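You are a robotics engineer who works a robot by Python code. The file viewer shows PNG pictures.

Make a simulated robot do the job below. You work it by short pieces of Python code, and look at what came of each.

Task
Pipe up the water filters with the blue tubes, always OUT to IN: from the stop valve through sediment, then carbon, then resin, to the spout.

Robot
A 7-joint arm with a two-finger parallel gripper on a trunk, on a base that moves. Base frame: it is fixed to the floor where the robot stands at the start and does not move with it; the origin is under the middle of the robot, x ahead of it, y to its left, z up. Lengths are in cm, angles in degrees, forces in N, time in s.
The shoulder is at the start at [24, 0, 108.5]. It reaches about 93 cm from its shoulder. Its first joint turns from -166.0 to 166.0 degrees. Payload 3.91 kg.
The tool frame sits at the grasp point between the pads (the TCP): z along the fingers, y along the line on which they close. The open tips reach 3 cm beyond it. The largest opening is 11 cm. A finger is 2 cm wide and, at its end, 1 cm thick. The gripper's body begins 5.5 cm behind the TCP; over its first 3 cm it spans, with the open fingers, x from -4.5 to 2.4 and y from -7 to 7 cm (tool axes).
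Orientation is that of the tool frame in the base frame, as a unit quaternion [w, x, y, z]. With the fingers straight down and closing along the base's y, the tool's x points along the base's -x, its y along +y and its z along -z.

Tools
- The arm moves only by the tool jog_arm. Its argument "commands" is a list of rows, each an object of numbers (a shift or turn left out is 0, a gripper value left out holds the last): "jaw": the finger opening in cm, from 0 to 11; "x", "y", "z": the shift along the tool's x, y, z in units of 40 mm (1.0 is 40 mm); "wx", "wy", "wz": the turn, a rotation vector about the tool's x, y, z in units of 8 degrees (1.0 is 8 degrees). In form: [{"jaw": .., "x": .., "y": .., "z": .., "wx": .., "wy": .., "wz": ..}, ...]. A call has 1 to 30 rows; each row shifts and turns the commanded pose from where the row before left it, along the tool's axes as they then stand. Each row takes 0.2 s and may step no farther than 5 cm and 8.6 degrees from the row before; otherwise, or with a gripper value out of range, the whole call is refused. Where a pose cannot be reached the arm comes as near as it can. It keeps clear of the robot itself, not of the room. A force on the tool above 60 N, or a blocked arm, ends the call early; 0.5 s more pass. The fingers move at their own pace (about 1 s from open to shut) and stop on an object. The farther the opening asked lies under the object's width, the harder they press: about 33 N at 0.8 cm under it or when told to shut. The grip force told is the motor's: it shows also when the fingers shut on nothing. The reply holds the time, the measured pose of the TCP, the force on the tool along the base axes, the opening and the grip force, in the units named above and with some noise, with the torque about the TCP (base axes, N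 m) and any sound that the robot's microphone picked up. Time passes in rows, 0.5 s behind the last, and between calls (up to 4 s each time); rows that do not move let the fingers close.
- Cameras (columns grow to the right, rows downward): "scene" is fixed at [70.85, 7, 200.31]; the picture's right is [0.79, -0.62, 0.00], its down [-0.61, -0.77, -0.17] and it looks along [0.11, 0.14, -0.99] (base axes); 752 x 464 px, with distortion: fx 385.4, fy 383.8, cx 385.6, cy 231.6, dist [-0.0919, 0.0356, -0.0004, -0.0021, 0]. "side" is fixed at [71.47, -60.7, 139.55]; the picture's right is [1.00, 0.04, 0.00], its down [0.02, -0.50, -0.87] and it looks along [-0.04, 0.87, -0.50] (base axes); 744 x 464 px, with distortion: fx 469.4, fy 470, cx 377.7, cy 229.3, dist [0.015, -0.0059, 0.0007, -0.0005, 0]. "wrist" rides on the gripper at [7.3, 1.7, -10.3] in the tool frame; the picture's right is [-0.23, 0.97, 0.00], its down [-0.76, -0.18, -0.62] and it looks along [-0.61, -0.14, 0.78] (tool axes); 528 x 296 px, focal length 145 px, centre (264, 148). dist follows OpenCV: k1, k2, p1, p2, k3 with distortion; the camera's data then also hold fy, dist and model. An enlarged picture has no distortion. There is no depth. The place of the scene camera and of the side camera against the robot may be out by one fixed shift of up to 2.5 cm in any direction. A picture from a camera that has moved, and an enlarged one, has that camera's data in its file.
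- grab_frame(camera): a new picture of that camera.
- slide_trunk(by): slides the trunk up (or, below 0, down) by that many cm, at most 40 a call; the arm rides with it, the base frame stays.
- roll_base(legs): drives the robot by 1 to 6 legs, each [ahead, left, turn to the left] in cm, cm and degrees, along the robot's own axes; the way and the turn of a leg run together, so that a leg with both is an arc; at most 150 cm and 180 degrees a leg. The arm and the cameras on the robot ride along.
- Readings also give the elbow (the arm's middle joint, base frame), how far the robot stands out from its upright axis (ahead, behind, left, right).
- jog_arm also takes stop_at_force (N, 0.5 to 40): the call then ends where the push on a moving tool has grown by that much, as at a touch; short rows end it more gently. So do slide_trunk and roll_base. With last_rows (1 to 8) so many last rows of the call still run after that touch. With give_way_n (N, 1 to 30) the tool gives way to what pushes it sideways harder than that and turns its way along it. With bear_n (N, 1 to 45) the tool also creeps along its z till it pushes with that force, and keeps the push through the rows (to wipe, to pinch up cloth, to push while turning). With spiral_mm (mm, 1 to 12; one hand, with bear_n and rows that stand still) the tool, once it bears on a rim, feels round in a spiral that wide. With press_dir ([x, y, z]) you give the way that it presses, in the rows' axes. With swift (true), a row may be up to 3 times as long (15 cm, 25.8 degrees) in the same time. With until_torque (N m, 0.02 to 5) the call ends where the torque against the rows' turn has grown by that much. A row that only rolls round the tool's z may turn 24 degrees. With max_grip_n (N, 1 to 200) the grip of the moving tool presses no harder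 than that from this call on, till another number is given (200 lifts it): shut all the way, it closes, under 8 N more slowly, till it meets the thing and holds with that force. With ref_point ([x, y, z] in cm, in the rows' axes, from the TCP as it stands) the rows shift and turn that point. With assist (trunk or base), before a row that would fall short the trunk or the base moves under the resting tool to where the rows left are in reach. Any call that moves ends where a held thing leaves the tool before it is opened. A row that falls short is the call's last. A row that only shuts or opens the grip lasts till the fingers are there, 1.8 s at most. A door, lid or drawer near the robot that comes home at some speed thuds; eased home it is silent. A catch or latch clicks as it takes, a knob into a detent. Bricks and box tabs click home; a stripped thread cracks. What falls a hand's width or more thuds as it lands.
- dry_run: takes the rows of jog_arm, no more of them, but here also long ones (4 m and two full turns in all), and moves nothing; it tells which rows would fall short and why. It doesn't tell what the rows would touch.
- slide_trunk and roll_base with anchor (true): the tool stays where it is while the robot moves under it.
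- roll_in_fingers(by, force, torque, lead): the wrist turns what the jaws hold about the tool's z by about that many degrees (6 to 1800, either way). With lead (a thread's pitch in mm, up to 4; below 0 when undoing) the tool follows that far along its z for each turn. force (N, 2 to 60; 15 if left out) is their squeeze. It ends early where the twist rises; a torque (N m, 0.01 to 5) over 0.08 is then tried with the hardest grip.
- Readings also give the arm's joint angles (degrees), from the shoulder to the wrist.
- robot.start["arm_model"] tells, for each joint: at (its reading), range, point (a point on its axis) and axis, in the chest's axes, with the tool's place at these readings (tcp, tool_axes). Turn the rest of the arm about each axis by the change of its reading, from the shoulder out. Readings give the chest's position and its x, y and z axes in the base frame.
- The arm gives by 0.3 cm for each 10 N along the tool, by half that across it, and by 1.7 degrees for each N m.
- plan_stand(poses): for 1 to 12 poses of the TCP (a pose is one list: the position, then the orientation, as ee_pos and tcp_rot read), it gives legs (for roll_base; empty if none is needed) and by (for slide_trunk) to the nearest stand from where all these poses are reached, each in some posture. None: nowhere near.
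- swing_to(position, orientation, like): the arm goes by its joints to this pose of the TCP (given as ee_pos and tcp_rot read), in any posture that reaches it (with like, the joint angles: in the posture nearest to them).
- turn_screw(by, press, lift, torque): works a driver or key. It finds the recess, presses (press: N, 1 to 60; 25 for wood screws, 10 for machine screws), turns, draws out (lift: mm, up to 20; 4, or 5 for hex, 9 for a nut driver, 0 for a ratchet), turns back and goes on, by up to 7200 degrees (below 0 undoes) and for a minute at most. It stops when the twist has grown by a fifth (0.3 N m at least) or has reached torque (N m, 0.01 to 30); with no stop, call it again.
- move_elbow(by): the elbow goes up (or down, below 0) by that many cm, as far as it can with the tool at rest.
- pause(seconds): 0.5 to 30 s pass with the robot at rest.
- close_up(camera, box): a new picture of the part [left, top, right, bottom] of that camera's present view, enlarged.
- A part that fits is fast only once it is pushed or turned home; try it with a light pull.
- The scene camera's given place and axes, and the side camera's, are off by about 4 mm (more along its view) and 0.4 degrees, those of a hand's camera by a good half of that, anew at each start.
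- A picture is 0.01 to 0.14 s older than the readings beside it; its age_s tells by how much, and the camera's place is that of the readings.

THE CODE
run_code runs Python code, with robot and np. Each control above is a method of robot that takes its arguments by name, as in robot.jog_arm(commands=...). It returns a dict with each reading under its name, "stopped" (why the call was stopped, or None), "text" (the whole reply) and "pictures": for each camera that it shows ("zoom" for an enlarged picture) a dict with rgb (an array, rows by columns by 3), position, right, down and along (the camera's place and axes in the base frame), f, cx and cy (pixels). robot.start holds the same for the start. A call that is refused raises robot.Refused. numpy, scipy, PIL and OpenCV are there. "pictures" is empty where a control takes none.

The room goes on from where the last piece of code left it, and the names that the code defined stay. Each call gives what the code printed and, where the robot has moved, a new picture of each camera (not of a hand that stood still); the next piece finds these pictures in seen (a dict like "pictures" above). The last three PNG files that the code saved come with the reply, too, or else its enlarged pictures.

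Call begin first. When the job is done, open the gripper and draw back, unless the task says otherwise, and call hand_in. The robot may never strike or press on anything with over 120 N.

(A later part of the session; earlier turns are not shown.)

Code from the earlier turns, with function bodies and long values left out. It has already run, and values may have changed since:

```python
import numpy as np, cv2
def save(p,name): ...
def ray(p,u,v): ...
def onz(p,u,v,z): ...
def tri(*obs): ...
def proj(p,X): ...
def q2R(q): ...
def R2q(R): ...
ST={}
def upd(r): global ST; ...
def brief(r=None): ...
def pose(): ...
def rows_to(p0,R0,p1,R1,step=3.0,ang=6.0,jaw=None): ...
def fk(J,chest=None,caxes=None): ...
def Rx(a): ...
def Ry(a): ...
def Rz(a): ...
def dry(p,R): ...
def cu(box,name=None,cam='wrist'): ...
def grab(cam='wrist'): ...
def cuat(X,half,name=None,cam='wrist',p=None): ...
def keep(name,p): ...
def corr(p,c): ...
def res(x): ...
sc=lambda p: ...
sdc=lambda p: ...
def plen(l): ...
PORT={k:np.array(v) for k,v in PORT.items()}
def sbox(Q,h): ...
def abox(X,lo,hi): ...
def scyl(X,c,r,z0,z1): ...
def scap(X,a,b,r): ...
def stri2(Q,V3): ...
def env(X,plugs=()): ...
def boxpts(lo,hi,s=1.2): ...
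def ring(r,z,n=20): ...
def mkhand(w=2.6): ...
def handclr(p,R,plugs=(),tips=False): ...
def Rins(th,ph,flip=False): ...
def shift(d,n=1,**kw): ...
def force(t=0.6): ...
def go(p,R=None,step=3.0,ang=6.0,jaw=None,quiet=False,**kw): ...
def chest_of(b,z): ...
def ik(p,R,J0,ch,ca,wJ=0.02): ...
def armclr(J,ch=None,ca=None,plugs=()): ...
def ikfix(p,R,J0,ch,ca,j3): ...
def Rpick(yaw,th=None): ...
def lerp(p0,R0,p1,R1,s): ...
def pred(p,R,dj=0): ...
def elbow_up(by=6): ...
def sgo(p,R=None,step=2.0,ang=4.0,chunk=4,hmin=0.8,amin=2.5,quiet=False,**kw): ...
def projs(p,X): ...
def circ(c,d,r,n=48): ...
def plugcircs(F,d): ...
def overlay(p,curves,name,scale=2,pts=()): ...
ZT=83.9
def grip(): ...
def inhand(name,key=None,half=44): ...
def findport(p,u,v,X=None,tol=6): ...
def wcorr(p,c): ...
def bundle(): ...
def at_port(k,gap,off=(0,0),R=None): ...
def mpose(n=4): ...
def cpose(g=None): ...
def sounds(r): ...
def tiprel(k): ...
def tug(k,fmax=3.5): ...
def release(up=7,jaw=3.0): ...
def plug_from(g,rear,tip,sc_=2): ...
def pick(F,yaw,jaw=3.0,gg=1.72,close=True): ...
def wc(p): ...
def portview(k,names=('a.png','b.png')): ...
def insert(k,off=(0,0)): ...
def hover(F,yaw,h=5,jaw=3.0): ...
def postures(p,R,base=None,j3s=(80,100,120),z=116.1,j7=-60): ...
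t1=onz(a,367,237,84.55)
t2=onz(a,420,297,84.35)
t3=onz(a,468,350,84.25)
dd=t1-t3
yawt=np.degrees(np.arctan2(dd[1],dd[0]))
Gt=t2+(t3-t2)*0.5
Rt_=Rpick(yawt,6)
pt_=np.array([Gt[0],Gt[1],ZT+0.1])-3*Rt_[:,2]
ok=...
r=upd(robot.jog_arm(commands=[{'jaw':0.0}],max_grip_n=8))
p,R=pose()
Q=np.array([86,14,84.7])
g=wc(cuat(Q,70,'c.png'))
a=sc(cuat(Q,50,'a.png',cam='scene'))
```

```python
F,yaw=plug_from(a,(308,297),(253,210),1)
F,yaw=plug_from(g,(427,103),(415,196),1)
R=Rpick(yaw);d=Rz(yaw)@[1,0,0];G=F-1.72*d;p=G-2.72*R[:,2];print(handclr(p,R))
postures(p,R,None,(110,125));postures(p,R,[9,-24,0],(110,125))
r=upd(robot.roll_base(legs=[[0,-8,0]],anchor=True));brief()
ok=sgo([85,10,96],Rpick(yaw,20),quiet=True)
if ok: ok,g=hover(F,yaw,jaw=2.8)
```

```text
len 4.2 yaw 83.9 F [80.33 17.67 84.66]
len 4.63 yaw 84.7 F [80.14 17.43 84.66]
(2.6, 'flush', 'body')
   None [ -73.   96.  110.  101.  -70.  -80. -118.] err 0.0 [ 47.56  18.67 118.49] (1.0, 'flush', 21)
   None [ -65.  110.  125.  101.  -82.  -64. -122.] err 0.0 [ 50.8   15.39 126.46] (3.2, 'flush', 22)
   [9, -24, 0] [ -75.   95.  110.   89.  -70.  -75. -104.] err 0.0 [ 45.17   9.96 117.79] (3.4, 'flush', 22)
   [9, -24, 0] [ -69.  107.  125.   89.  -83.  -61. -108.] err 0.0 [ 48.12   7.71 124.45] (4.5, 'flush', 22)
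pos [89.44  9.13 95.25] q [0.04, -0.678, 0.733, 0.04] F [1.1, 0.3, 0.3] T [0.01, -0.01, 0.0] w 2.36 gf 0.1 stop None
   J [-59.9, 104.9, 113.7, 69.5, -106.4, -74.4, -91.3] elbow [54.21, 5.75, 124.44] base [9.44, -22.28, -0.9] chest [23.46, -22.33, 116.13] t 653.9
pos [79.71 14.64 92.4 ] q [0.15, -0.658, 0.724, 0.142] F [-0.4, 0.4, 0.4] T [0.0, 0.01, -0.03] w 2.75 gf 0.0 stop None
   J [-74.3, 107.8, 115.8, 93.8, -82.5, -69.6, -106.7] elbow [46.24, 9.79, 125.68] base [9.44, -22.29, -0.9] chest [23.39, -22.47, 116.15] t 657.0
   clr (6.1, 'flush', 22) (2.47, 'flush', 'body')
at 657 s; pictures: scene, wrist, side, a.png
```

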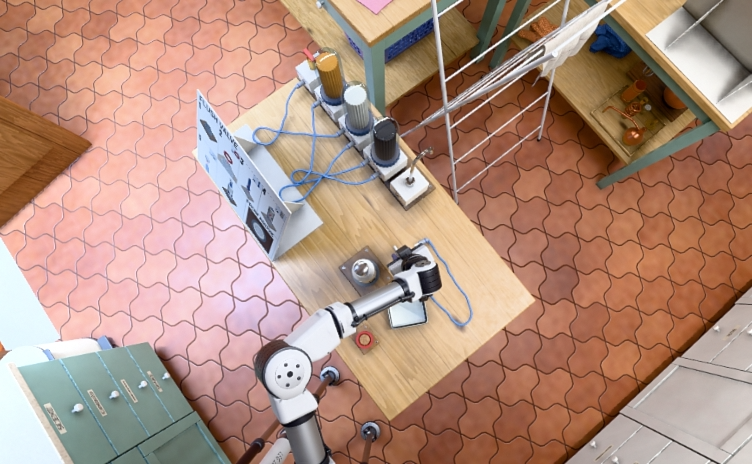

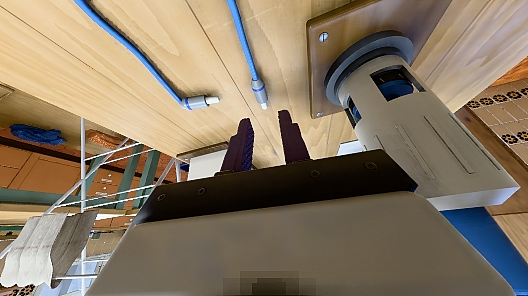

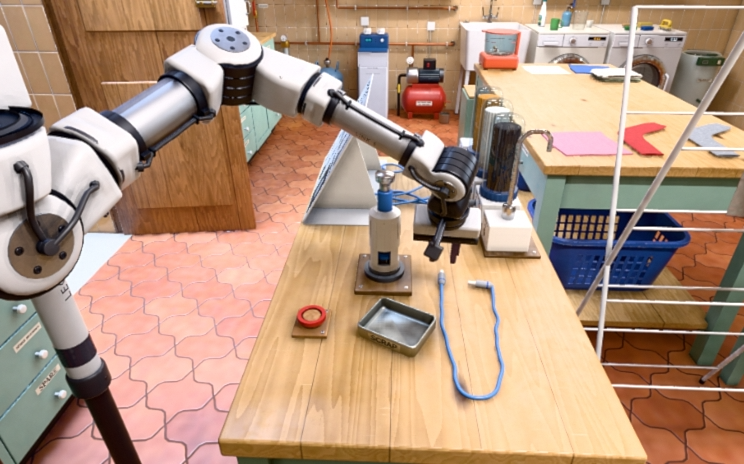

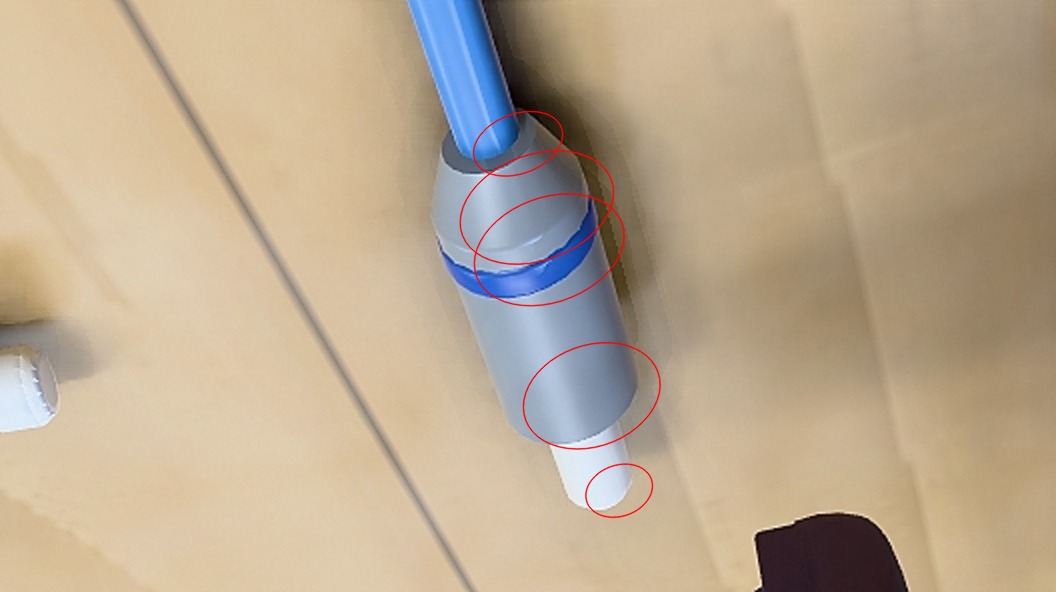

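```python
F,yaw=plug_from(g,(487,141),(599,484))
if pick(F,yaw,jaw=2.8):
    p,R=pose();ok=sgo(p+[3,-1,7],R,step=1.2,quiet=True)
    if ok: ok=sgo([86,10,110],Rpick(55),step=1.5,quiet=True)
    if ok: ok=sgo([86,14,124],Rpick(20,30),step=1.2)
    if ok:
        r=upd(robot.roll_base(legs=[[0,38,0.9]],anchor=True));brief();print(armclr(ST['joint angles']))
```

```text
len 4.58 yaw 85.6 F [80.34 17.28 84.66]
   elbow -> [49.87, 5.23, 132.28] J [-64.9, 120.3, 133.7, 93.8, -96.7, -54.7, -106.8] None
down at [80.09 14.54 87.15] aim [80.13 14.46 87.14] True [-0.4, -0.1, 0.7]
pos [80.06 14.43 87.17] q [0.154, -0.665, 0.718, 0.139] F [0.0, 0.8, -0.4] T [0.0, 0.02, -0.01] w 1.35 gf 32.7 stop None
   J [-70.8, 105.1, 122.4, 91.6, -80.1, -64.2, -111.1] elbow [48.44, 9.59, 123.4] base [9.44, -22.29, -0.9] chest [23.4, -22.44, 116.38] t 664.5
pos [ 86.16  14.16 123.92] q [0.254, -0.163, 0.952, 0.046] F [-0.8, 1.1, -0.3] T [0.06, 0.01, 0.03] w 1.35 gf 32.5 stop None
   J [-80.9, 109.4, 74.2, 79.4, -95.1, -80.9, -23.0] elbow [42.52, 9.8, 129.2] base [9.44, -22.29, -0.9] chest [23.39, -22.4, 116.45] t 675.6
   clr (24.1, 'flush', 16) (20.46, 'flush', 'cam')
pos [ 86.25  13.15 123.82] q [0.254, -0.165, 0.952, 0.046] F [-0.1, 0.4, -1.3] T [-0.01, -0.02, -0.05] w 1.35 gf 33.4 stop None
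   J [-54.9, 124.0, 76.0, 103.7, -97.5, -85.2, -73.9] elbow [53.22, 36.95, 137.38] base [9.6, 14.6, 0.3] chest [23.51, 14.68, 116.39] t 683.9
(20.6, 'card', 10)
at 684 s; pictures: scene, wrist, side
```

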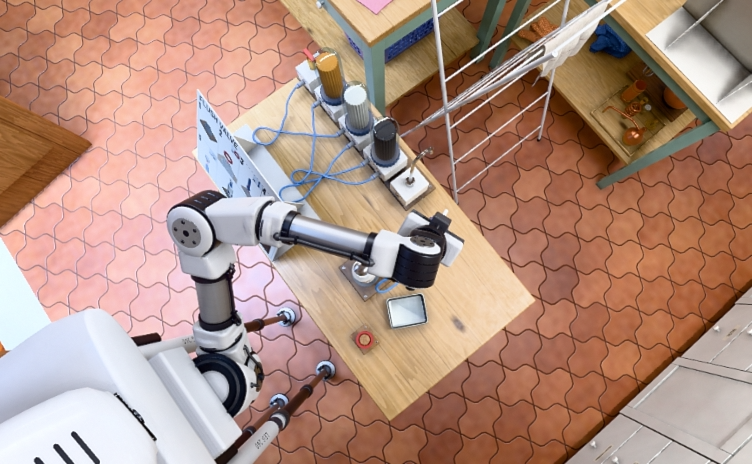

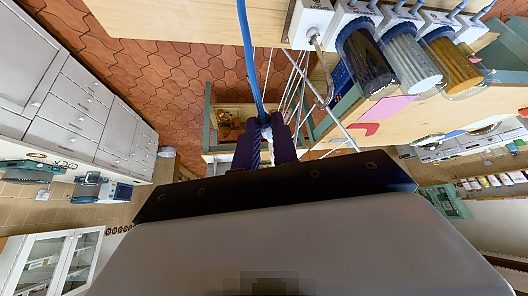

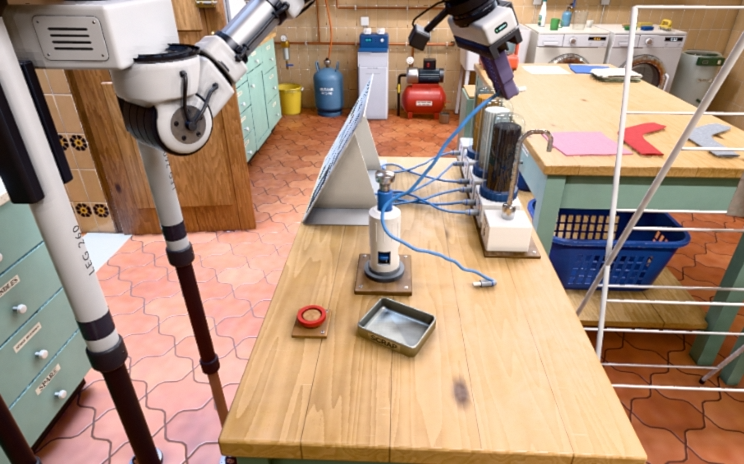

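```python
ok=sgo([91,13,136],Rpick(0,45),step=1.0,ang=3,chunk=6)
cu([340,40,590,320],'a.png',cam='side')
if ok: ok=sgo([88,27,134],Rpick(0,43),step=0.8,ang=3,chunk=8)
robot.pause(seconds=1)
```

```text
pos [ 91.11  12.88 135.99] q [0.382, 0.001, 0.924, -0.002] F [-1.1, 0.4, -0.9] T [0.0, -0.02, 0.0] w 1.35 gf 33.2 stop None
   J [-47.0, 110.6, 56.1, 92.2, -78.7, -92.2, -47.3] elbow [58.07, 37.12, 131.22] base [9.6, 14.61, 0.3] chest [23.54, 14.58, 116.32] t 688.8
   clr (13.5, 'card', 11) (29.14, 'flush', 'cam')
pos [ 88.16  27.05 133.97] q [0.363, -0.005, 0.932, 0.001] F [-1.0, -0.2, -0.1] T [0.01, -0.03, 0.0] w 1.35 gf 32.9 stop None
   J [-61.8, 101.9, 49.7, 95.8, -81.1, -94.0, -34.6] elbow [51.87, 44.17, 126.13] base [9.6, 14.61, 0.3] chest [23.49, 14.62, 116.37] t 695.8
   clr (11.9, 'card', 12) (27.51, 'card', 'cam')
at 697 s; pictures: scene, wrist, side, a.png
```

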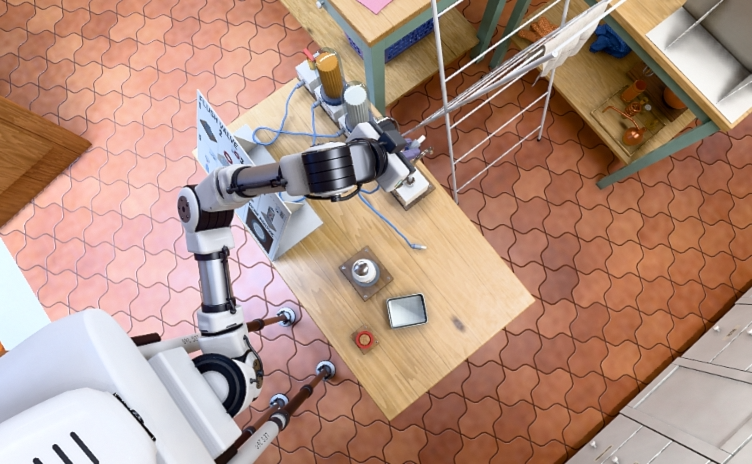

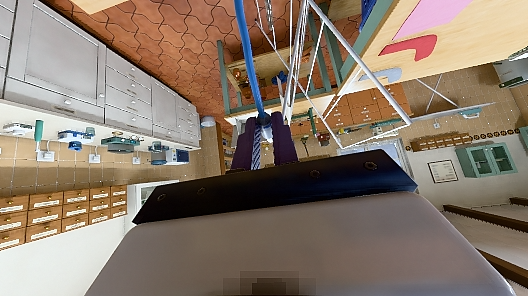

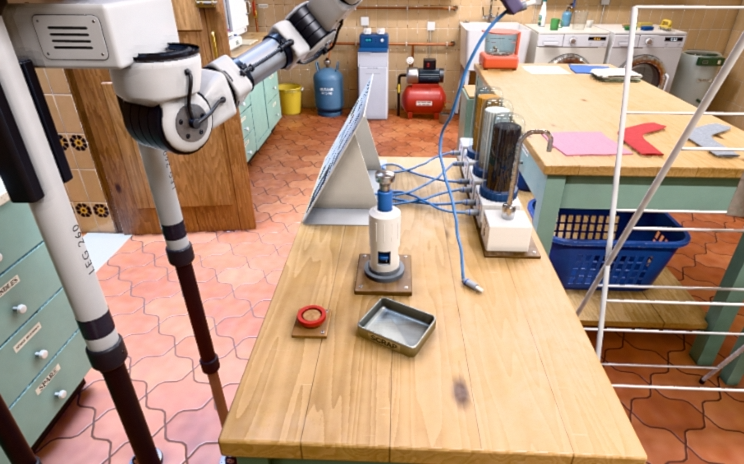

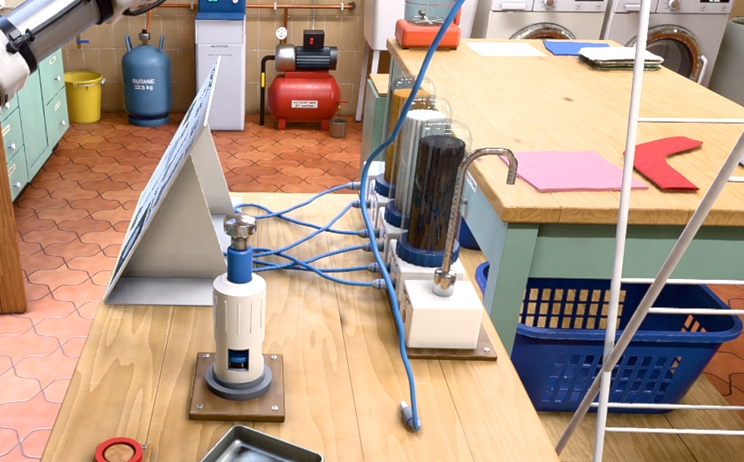

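```python
r=upd(robot.roll_base(legs=[[0.8,34,-0.3]],anchor=True));brief();print(armclr(ST['joint angles']))
ok=sgo([84,46,120],Rpick(0,28),step=1.2)
if ok:
    r=upd(robot.roll_base(legs=[[0,32,0]],anchor=True));brief();print(armclr(ST['joint angles']))
    ok=sgo([84,63,102],Rpick(0),step=1.2)
cu([230,70,450,290],'a.png',cam='scene')
```

```text
pos [ 88.02  26.83 133.99] q [0.363, -0.001, 0.932, -0.001] F [0.5, -0.1, -0.5] T [0.0, 0.0, -0.01] w 1.35 gf 33.0 stop None
   J [-23.9, 117.6, 66.0, 89.7, -77.9, -97.5, -66.8] elbow [64.2, 58.28, 134.48] base [9.9, 48.61, 0.3] chest [24.2, 48.54, 116.41] t 704.5
(14.3, 'card', 9)
   elbow -> [59.37, 67.89, 133.78] J [-42.9, 116.4, 67.2, 103.7, -89.1, -89.9, -66.1] None
pos [ 84.19  46.02 120.04] q [0.243, 0.004, 0.97, 0.0] F [-1.3, 0.2, 0.6] T [0.01, 0.01, 0.0] w 1.35 gf 32.7 stop None
   J [-55.1, 104.2, 65.2, 112.5, -88.4, -92.8, -59.2] elbow [56.61, 75.41, 126.59] base [9.9, 48.62, 0.3] chest [24.16, 48.59, 116.43] t 714.1
   clr (10.4, 'card', 12) (15.3, 'card', 'cam')
pos [ 84.28  46.03 120.04] q [0.242, 0.002, 0.97, 0.001] F [0.2, -0.2, -0.3] T [0.03, -0.03, 0.03] w 1.35 gf 32.9 stop None
   J [-6.0, 112.7, 81.4, 85.9, -84.4, -95.3, -79.5] elbow [67.41, 80.61, 131.17] base [10.44, 80.57, -0.0] chest [24.27, 80.59, 116.48] t 721.3
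(11.1, 'card', 9)
pos [ 84.    62.95 101.69] q [0.206, -0.001, 0.979, -0.001] F [-0.6, 0.0, -0.4] T [-0.01, -0.02, 0.02] w 1.35 gf 32.9 stop None
   J [-33.9, 97.9, 89.3, 113.7, -74.0, -83.3, -81.7] elbow [65.8, 97.88, 121.85] base [10.44, 80.56, -0.0] chest [24.1, 80.68, 116.83] t 729.6
   clr (7.9, 'card', 18) (4.8, 'housing', 'box')
at 730 s; pictures: scene, wrist, side, a.png
```

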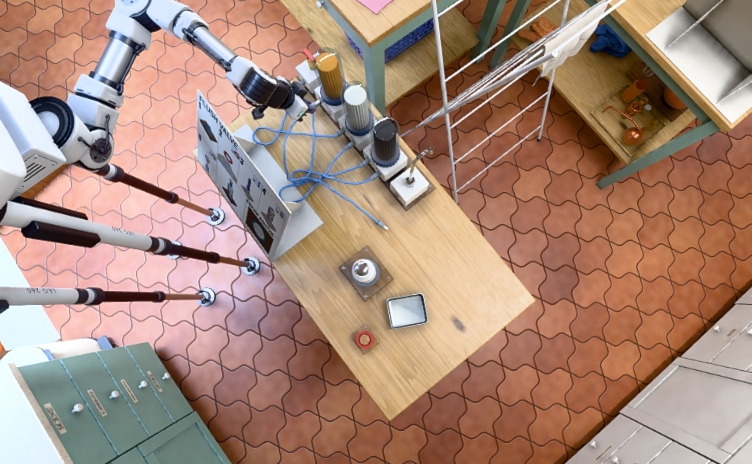

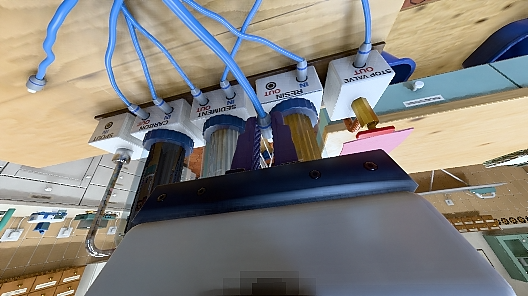

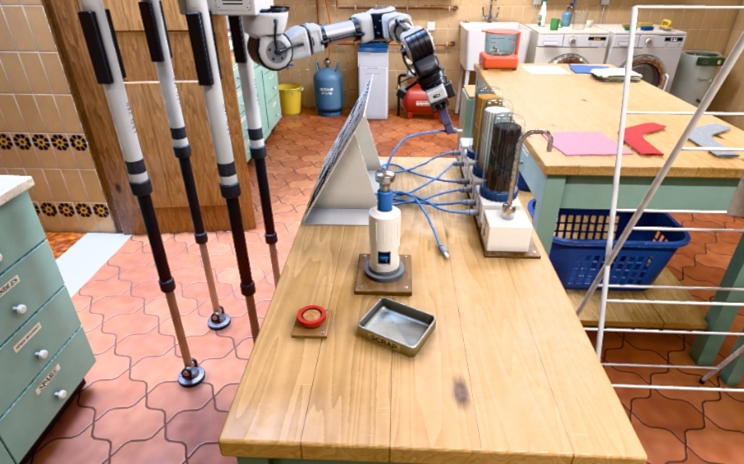

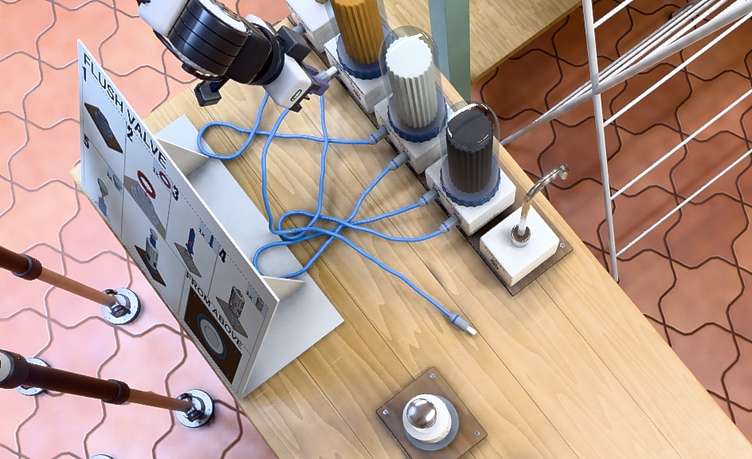

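```python
p,R=at_port('rOUT',1.1)
ok=sgo(p+[0,0,4],R,step=1.2,quiet=True)
if ok: ok=sgo(p,R,step=0.8,stop_at_force=5)
portview('rOUT')
```

```text
elbow -> [64.55, 96.8, 127.07] J [-33.5, 108.1, 95.3, 113.6, -80.6, -74.1, -83.6] None
   elbow -> [64.02, 94.2, 131.97] J [-30.0, 116.8, 108.9, 113.7, -82.6, -59.6, -87.6] None
   elbow -> [65.11, 91.87, 130.61] J [-24.8, 116.3, 119.5, 112.5, -77.2, -52.3, -93.2] None
pos [84.92 63.94 90.12] q [0.207, 0.004, 0.978, -0.003] F [-0.5, -0.2, -0.1] T [-0.01, 0.0, 0.0] w 1.35 gf 32.5 stop None
   J [-26.7, 110.1, 117.2, 111.8, -72.5, -55.6, -92.3] elbow [66.37, 93.73, 127.11] base [10.44, 80.56, -0.0] chest [24.15, 80.73, 116.38] t 738.2
   clr (5.8, 'card', 22) (3.76, 'housing', 'box')
tip rel port [-1.02 -0.15  0.14] dir [ 1.   -0.01 -0.  ] side px: tip [442.39 237.96] front [378.63 236.48] rear [244.96 233.39] port [484.27 241.82] px/cm 42.3
at 738 s; pictures: scene, wrist, side, a.png, b.png
```

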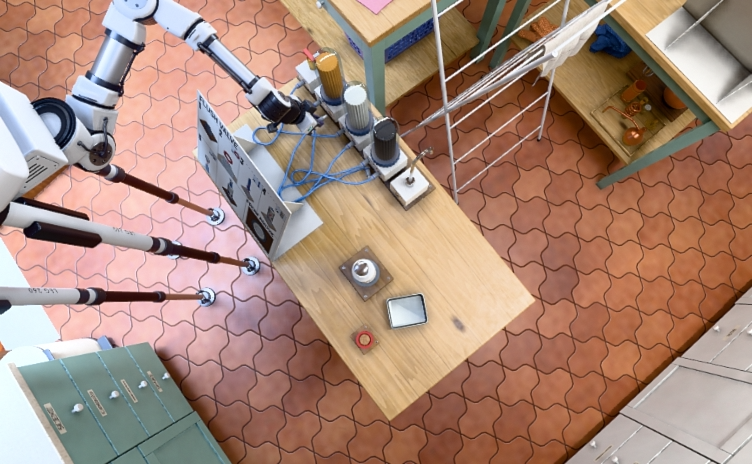

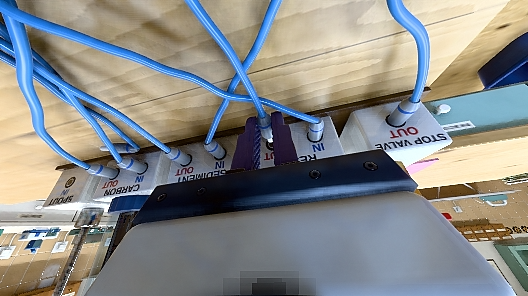

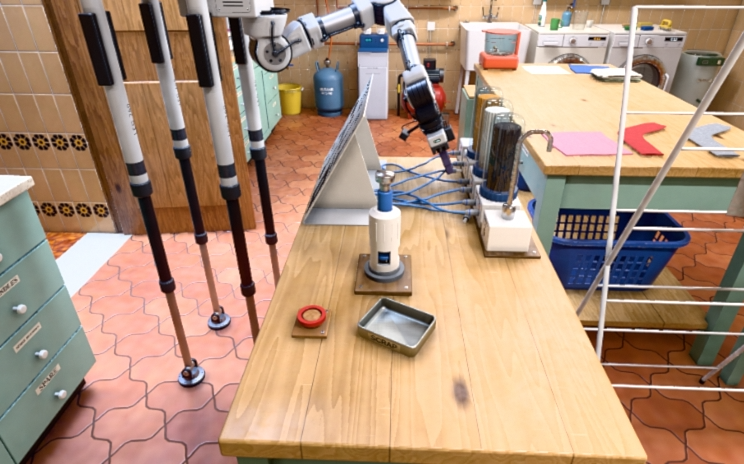

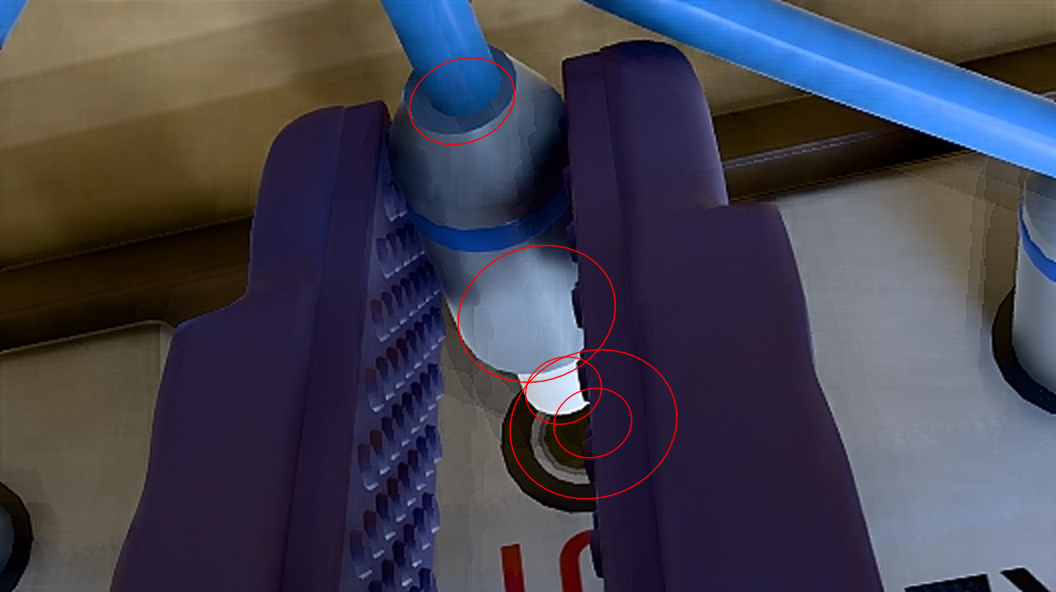

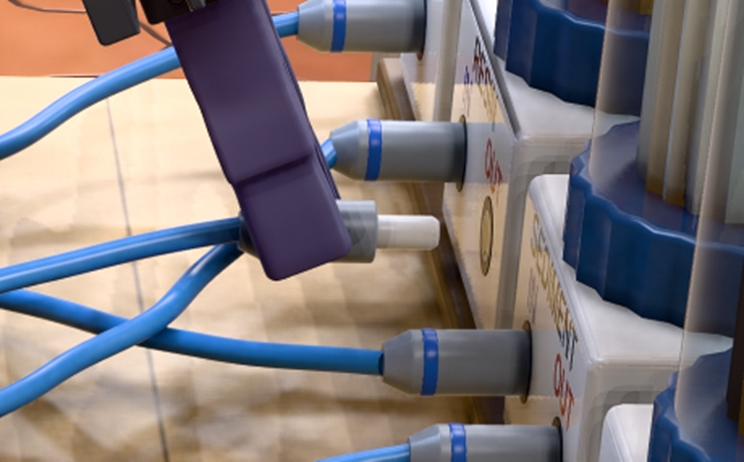

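```python
ok=insert('rOUT',(0,0.0));print(ok)
if ok and tug('rOUT'):
    release(10,jaw=2.8)
    sgo([83,64,116],Rpick(0))
cuat(PORT['rOUT']+[-2,0,0],40,'c.png',cam='side')
Q=np.array([82,40,85.5])
a=sc(cuat(Q,55,'a.png',cam='scene'));b=sdc(cuat(Q,50,'b.png',cam='side'))
```

```text
pre [-0.37  0.13 -0.13]
   0 [-0.15  0.08  0.05] [ 0.   0.8 -0.1] 1.35 []
   1 [ 0.2   0.23 -0.02] [-0.4  0.5 -0.4] 1.35 []
   2 [ 0.3  -0.06  0.03] [-0.2 -1.6 -0.6] 1.35 []
   3 [ 0.45  0.01 -0.11] [-0.2 -3.2  0.3] 1.35 []
   4 [ 0.68 -0.01 -0.07] [-2.3 -1.9  0.3] 1.35 []
   5 [0.87 0.12 0.07] [-3.1 -0.8  0. ] 1.35 []
   6 [ 0.94 -0.03 -0.07] [-3.6 -1.3  0.9] 1.35 []
   7 [ 1.1  -0.09 -0.11] [-5.4  0.3  3.6] 1.35 []
   8 [1.18 0.04 0.05] [-6.7 -0.6  1. ] 1.35 []
   9 [ 1.18 -0.08 -0.05] [-10.6   0.3   1.6] 1.35 []
   10 [ 1.56 -0.04 -0.04] [-9.5  0.5  1.2] 1.35 ['heard: snap']
   11 [ 1.54 -0.01 -0.08] [-9.4 -0.1  0.4] 1.35 []
   12 [ 1.78 -0.07 -0.05] [-12.   -0.3   0.8] 1.35 []
   13 [ 1.78 -0.07 -0.05] [-13.2   0.4   0.1] 1.35 []
   14 [ 1.72 -0.05  0.05] [-15.7   0.3   1.4] 1.35 []
True
  tug [ 1.71 -0.05  0.05] [-10.6  -0.9   0.6] []
  tug [ 1.66 -0.06  0.04] [-6.9 -0.9  0.6] []
  tug [ 1.66 -0.05  0.04] [-4.3 -0.4  0.8] []
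  tug [ 1.75 -0.03 -0.11] [-2.7 -1.9 -0.3] []
  tug [ 1.74 -0.04 -0.11] [ 0.4 -2.  -2.7] []
  tug [ 1.73 -0.04  0.  ] [ 1.4 -3.5 -2.6] []
  tug [ 1.75  0.   -0.01] [ 6.1 -3.5 -2.3] []
  neutral [ 1.74 -0.01 -0.01] [3.9, -4.3, -2.0] held True
pos [86.3  63.81 99.68] q [0.207, 0.002, 0.978, -0.003] F [-0.9, 0.3, -0.4] T [-0.04, -0.01, 0.03] w 2.84 gf 0.0 stop None
   J [-33.1, 107.5, 98.9, 110.0, -79.5, -70.3, -80.6] elbow [65.04, 96.87, 126.24] base [10.44, 80.56, -0.0] chest [24.16, 80.68, 115.99] t 754.9
   clr (9.4, 'housing', 25) (2.4, 'housing', 'box')
pos [ 83.04  64.08 115.97] q [0.207, 0.002, 0.978, 0.003] F [1.0, 0.0, 0.8] T [0.01, 0.0, -0.01] w 2.84 gf 0.2 stop None
   J [-35.9, 109.5, 75.1, 108.5, -90.1, -91.3, -74.5] elbow [63.55, 97.72, 128.83] base [10.44, 80.56, -0.0] chest [24.21, 80.64, 116.01] t 758.0
   clr (15.1, 'card', 8) (12.22, 'card', 'cam')
at 758 s; pictures: scene, wrist, side, c.png, a.png, b.png
```

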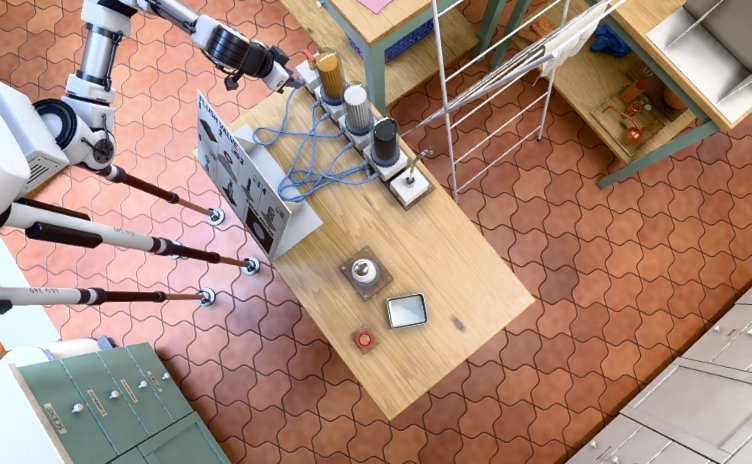

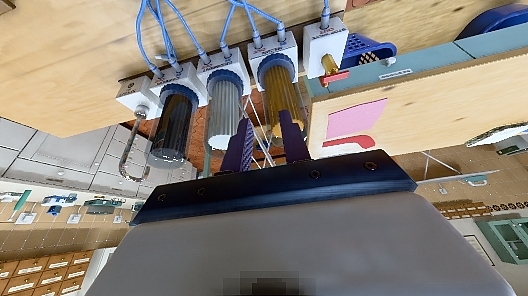

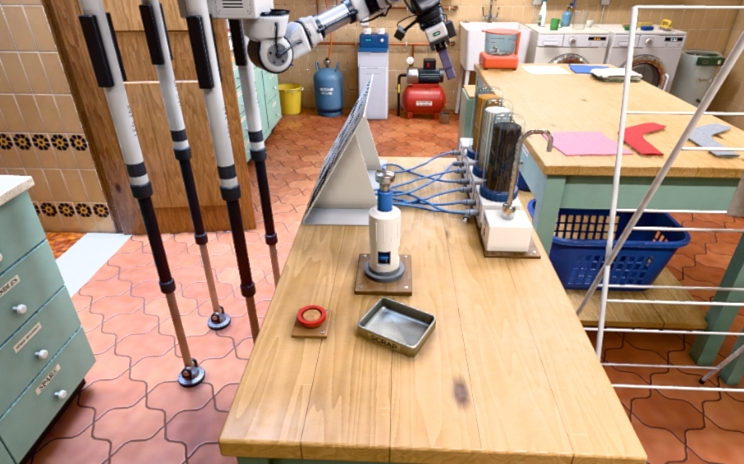

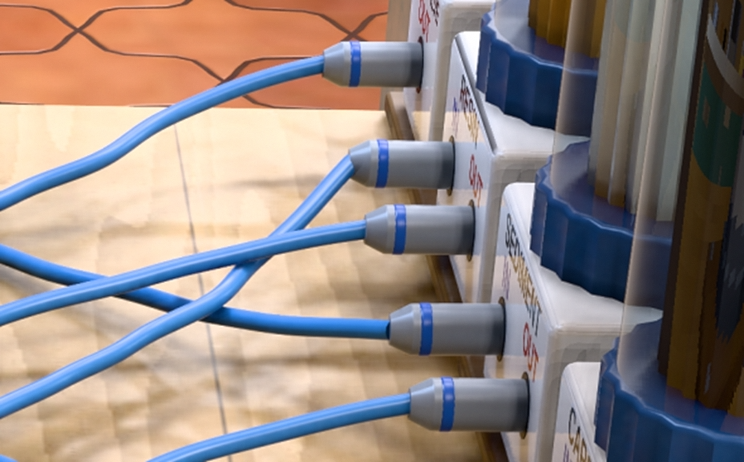

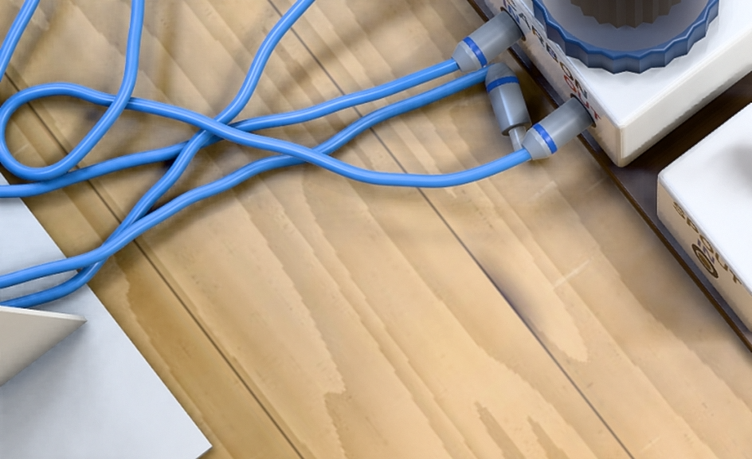

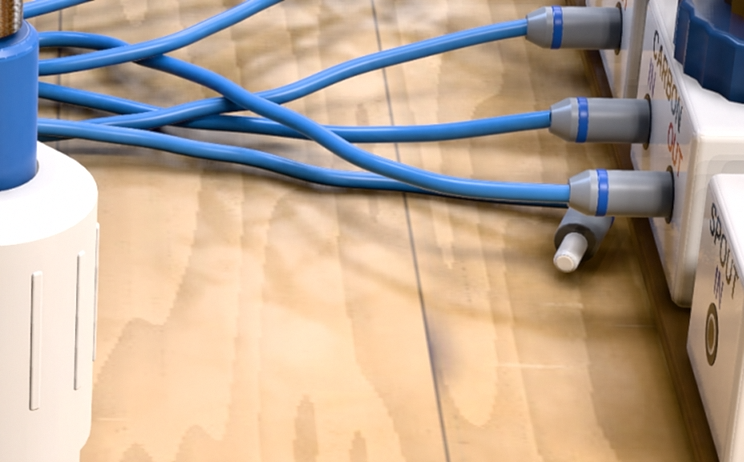

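```python
ok=sgo([82,52,112],Rpick(5,10))
r=upd(robot.roll_base(legs=[[0,-20,0]],anchor=True));brief()
ok=sgo([80,43,101],Rpick(10,-5))
g=wc(cuat([76,44,85],95));overlay(g,[],'a.png')
a=sc(cuat([76,44,85],40,'b.png',cam='scene'))
```

```text
pos [ 82.01  52.03 112.19] q [0.089, -0.041, 0.995, 0.003] F [-0.7, -0.7, -0.3] T [0.04, 0.0, 0.01] w 2.84 gf 0.0 stop None
   J [-14.8, 106.0, 81.6, 91.6, -96.2, -96.2, -82.4] elbow [68.19, 86.32, 126.46] base [10.44, 80.56, -0.0] chest [24.17, 80.56, 116.15] t 760.5
   clr (8.4, 'card', 9) (9.47, 'housing', 'box')
pos [ 82.06  52.52 112.19] q [0.09, -0.04, 0.995, 0.0] F [0.1, 0.0, 0.0] T [0.0, 0.0, 0.05] w 2.84 gf 0.1 stop None
   J [-44.9, 103.0, 75.0, 108.3, -97.7, -96.0, -69.8] elbow [61.32, 83.33, 124.94] base [10.59, 61.13, 0.1] chest [24.24, 61.02, 116.12] t 764.9
   elbow -> [58.58, 82.51, 131.51] J [-47.2, 114.6, 82.7, 108.3, -106.2, -84.6, -67.4] None
   elbow -> [61.9, 78.48, 131.58] J [-38.4, 115.8, 93.3, 106.0, -111.9, -78.9, -72.3] None
pos [ 80.2   42.98 101.1 ] q [-0.042, -0.089, 0.995, -0.001] F [0.2, -0.2, -0.3] T [0.0, 0.02, 0.0] w 2.84 gf 0.0 stop None
   J [-30.0, 104.3, 94.3, 101.2, -108.1, -84.3, -79.3] elbow [66.35, 75.37, 124.87] base [10.59, 61.14, 0.1] chest [24.3, 61.0, 116.28] t 769.4
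   clr (6.5, 'card', 10) (4.7, 'housing', 'box')
at 769 s; pictures: scene, wrist, side, a.png, b.png
```

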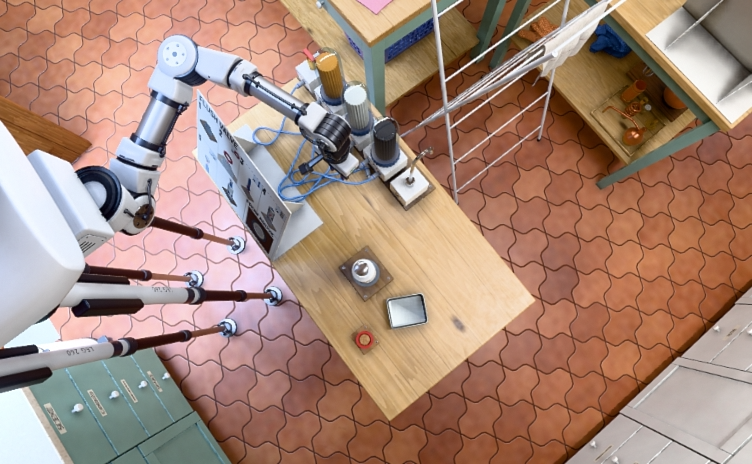

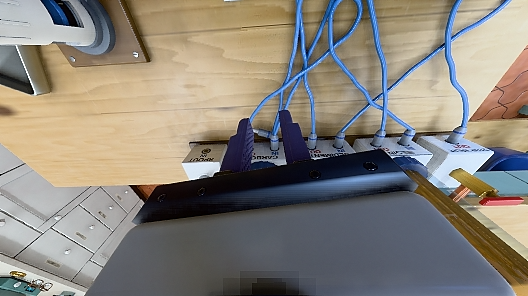

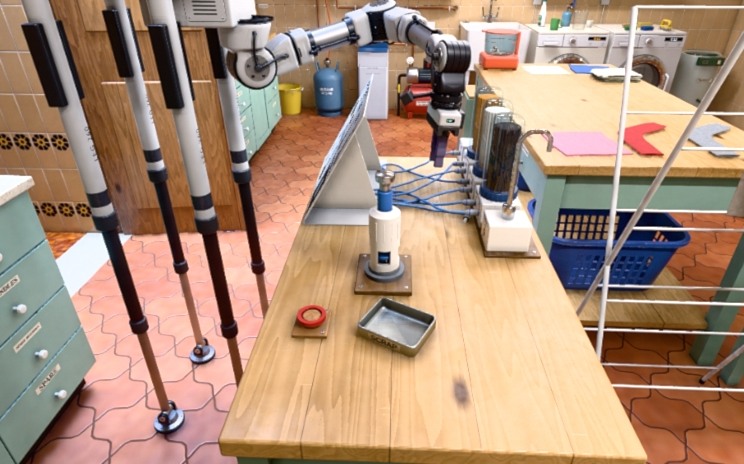

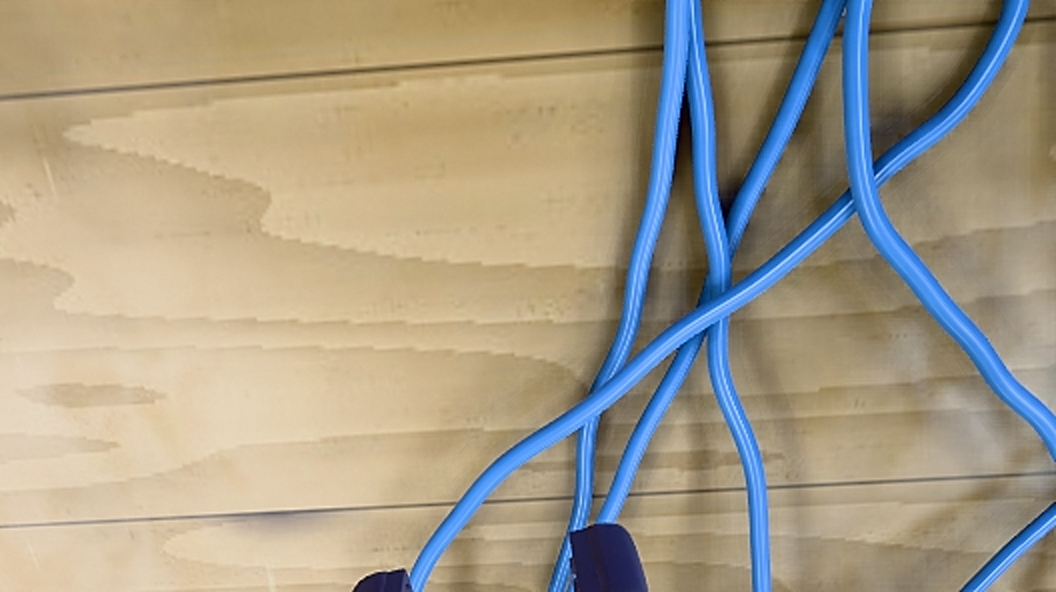

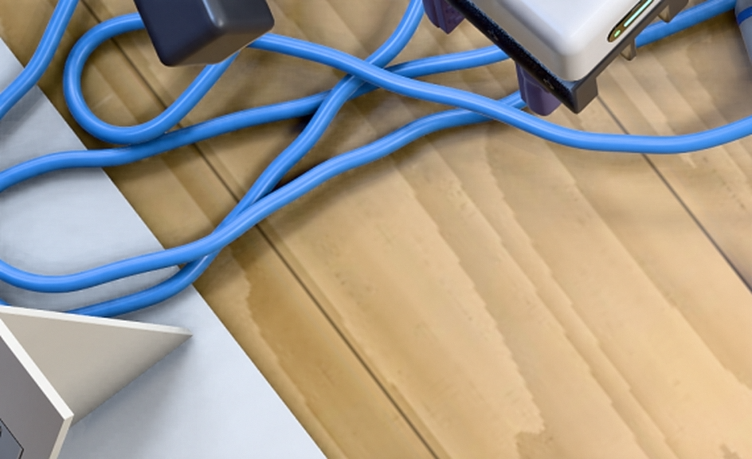

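```python
def on_poly(g,uv,a,poly):
    best=None;poly=np.array(poly,float)
    for i in range(len(poly)-1):
        for s in np.linspace(0,1,15):
            q=poly[i]*(1-s)+poly[i+1]*s;X,e=tri((g,(uv[0]+.5)/2-.5,(uv[1]+.5)/2-.5),(a,*q))
            if best is None or e[0]<best[0]: best=(e[0],X)
    return best[1]
poly=[(205,247),(250,215),(290,190),(330,167),(380,148),(420,125),(470,115)]
for uv in[(670,100),(657,190),(648,235),(637,280),(622,350)]: print(uv,on_poly(g,uv,a,poly),onz(g,uv[0]/2,uv[1]/2,84.9))
print('tube2',onz(g,710/2,190/2,85),onz(g,718/2,260/2,85.2))
Gt=onz(g,650/2,228/2,84.8);dd=onz(g,637/2,280/2,84.8)-onz(g,660/2,175/2,84.8);yawt=np.degrees(np.arctan2(dd[1],dd[0]));print(Gt,yawt)
Rt_=Rpick(yawt,-6);pt_=np.array([Gt[0],Gt[1],ZT+0.1])-3*Rt_[:,2]-0.35*Rt_[:,1];print(pt_,handclr(pt_,Rt_));postures(pt_,Rt_,None,(115,125))
```

```text
(670, 100) [72.01 47.39 86.56] [71.89 47.68 84.9 ]
(657, 190) [73.81 47.21 86.48] [73.85 47.46 84.9 ]
(648, 235) [74.87 47.1  85.91] [74.91 47.27 84.9 ]
(637, 280) [75.94 46.86 85.85] [76.02 47.01 84.9 ]
(622, 350) [77.74 46.53 85.62] [77.88 46.64 84.9 ]
tube2 [73.93 48.91 85.  ] [75.62 49.26 85.2 ]
[74.75 47.33 84.8 ] -11.602319831680639
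[74.98 46.93 86.98] (4.68, 'fin1', 'cam')
   None [ -31.  105.  115.  112. -102.  -64.  -62.] err 0.0 [ 66.01  76.53 124.19] (4.7, 'card', 17)
   None [ -25.  115.  125.  112. -112.  -53.  -58.] err 0.0 [ 65.82  72.59 129.74] (5.9, 'card', 22)
at 769 s; pictures: none, as the robot has not moved
```

```python
Gt=np.array([74.8,47.17,85.7]);pt_=np.array([Gt[0],Gt[1],84.6])-3*Rt_[:,2]-0.3*Rt_[:,1]
ok=sgo(pt_+[0,0,2.6],Rt_,jaw=1.5,step=1.2)
g=wc(cuat(Gt,60));overlay(g,[],'a.png',pts=[Gt])
b=sdc(cuat(Gt+[1,0,1],36,'b.png',cam='side'));print(proj(b,Gt))
```

```text
elbow -> [64.94, 74.0, 130.62] J [-28.3, 115.2, 103.8, 101.3, -117.9, -74.2, -74.9] None
   elbow -> [64.72, 73.61, 131.55] J [-28.2, 117.1, 110.2, 105.3, -118.6, -67.2, -67.6] None
   elbow -> [63.95, 72.26, 133.27] J [-26.0, 121.2, 119.1, 109.5, -120.9, -58.5, -59.5] None
pos [75.12 46.78 90.26] q [-0.052, 0.101, 0.994, 0.004] F [0.6, 1.0, 0.5] T [-0.01, 0.01, 0.02] w 1.48 gf 0.0 stop None
   J [-29.5, 114.0, 116.9, 112.9, -110.7, -60.2, -58.3] elbow [64.61, 75.08, 129.25] base [10.59, 61.14, 0.1] chest [24.19, 60.99, 116.02] t 776.1
   clr (6.5, 'card', 22) (5.52, 'fin1', 'cam')
[361.55 265.9 ]
at 776 s; pictures: scene, wrist, side, a.png, b.png
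```

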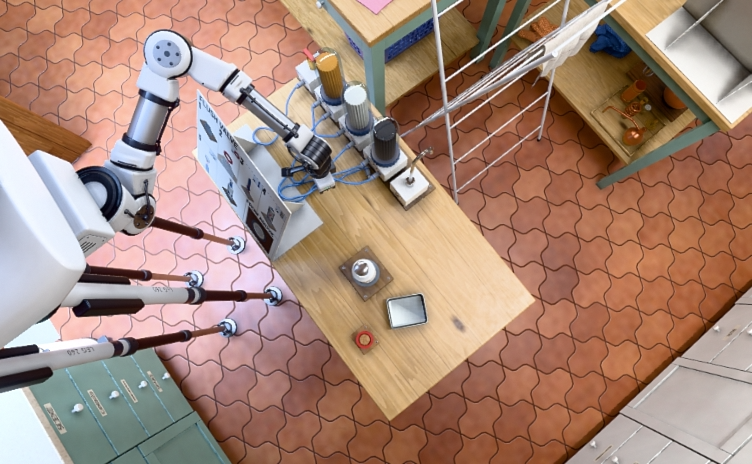

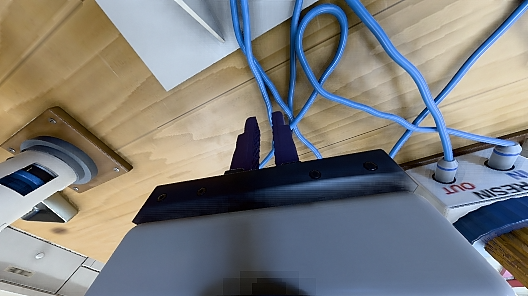

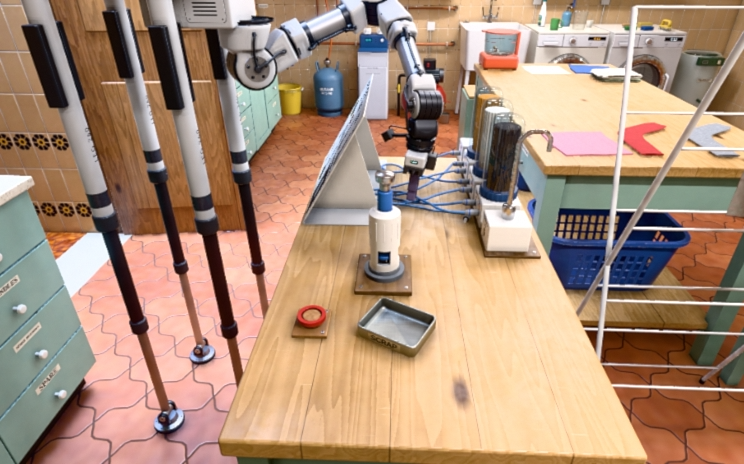

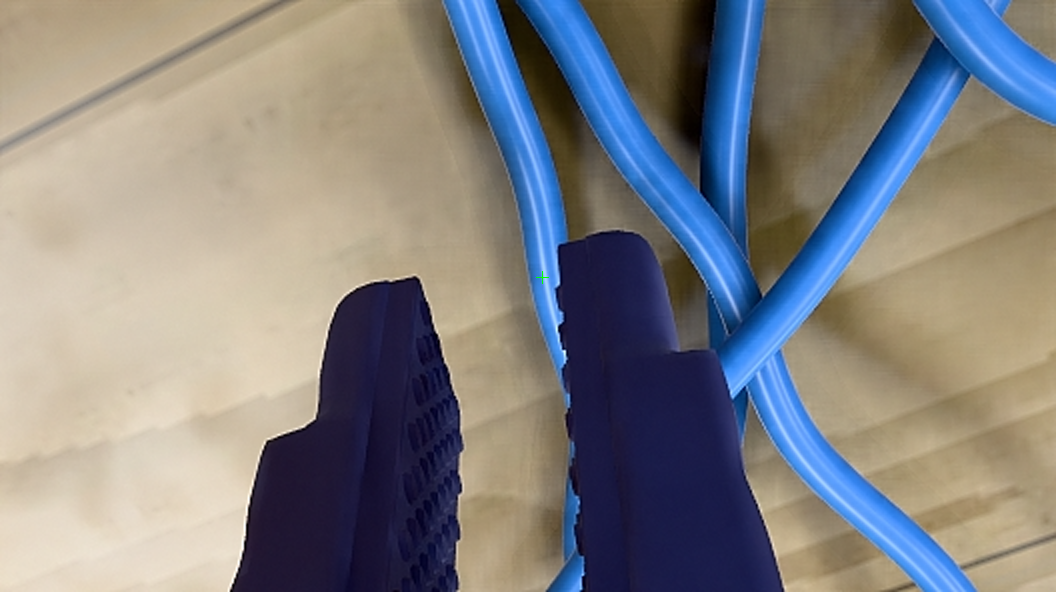

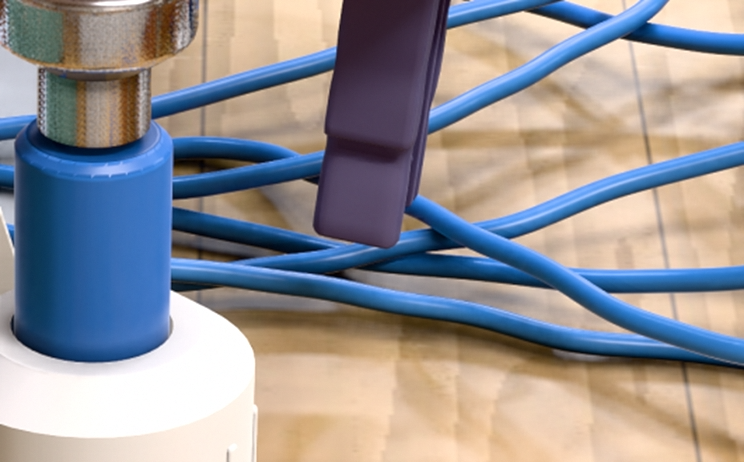

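```python
r=go(pt_+[0,0.15,-0.45],Rt_,step=0.25,stop_at_force=3)
g=wc(cuat(Gt,60,'a.png'))
upd(robot.jog_arm(commands=[{'jaw':0.0}],max_grip_n=8));brief()
g=wc(cuat(Gt,60,'b.png'));b=sdc(cuat(Gt+[1,0,1],36,'c.png',cam='side'))
```

```text
!! off by 0.47 cm 0.1 deg stopped in row 13: the force on the tool changed by as much as was asked; the commanded pose now lies on the row's line, as far along as the tool got ["joints allow a turn about the tool's z of: [230.0, -120.0]"]
pos [75.11 46.91 87.6 ] q [-0.052, 0.101, 0.994, 0.004] F [0.6, 0.3, 1.4] T [0.05, -0.02, -0.03] w 1.48 gf 0.0 stop stopped in row 13: the force on the tool changed by as much as was asked; the commanded pose now lies on the row's line, as far along as the tool got
   J [-31.3, 106.2, 114.6, 112.3, -102.9, -64.2, -61.1] elbow [65.62, 76.64, 124.86] base [10.59, 61.14, 0.1] chest [24.15, 61.04, 116.16] t 779.2
pos [74.96 46.87 87.58] q [-0.052, 0.101, 0.993, 0.005] F [-0.6, 0.6, 0.3] T [0.01, 0.0, 0.0] w 0.46 gf 21.0 stop None
   J [-31.2, 106.2, 114.6, 112.4, -102.8, -64.2, -61.3] elbow [65.83, 76.6, 124.82] base [10.59, 61.14, 0.1] chest [24.16, 61.04, 116.16] t 780.3
at 780 s; pictures: scene, wrist, side, a.png, b.png, c.png
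```

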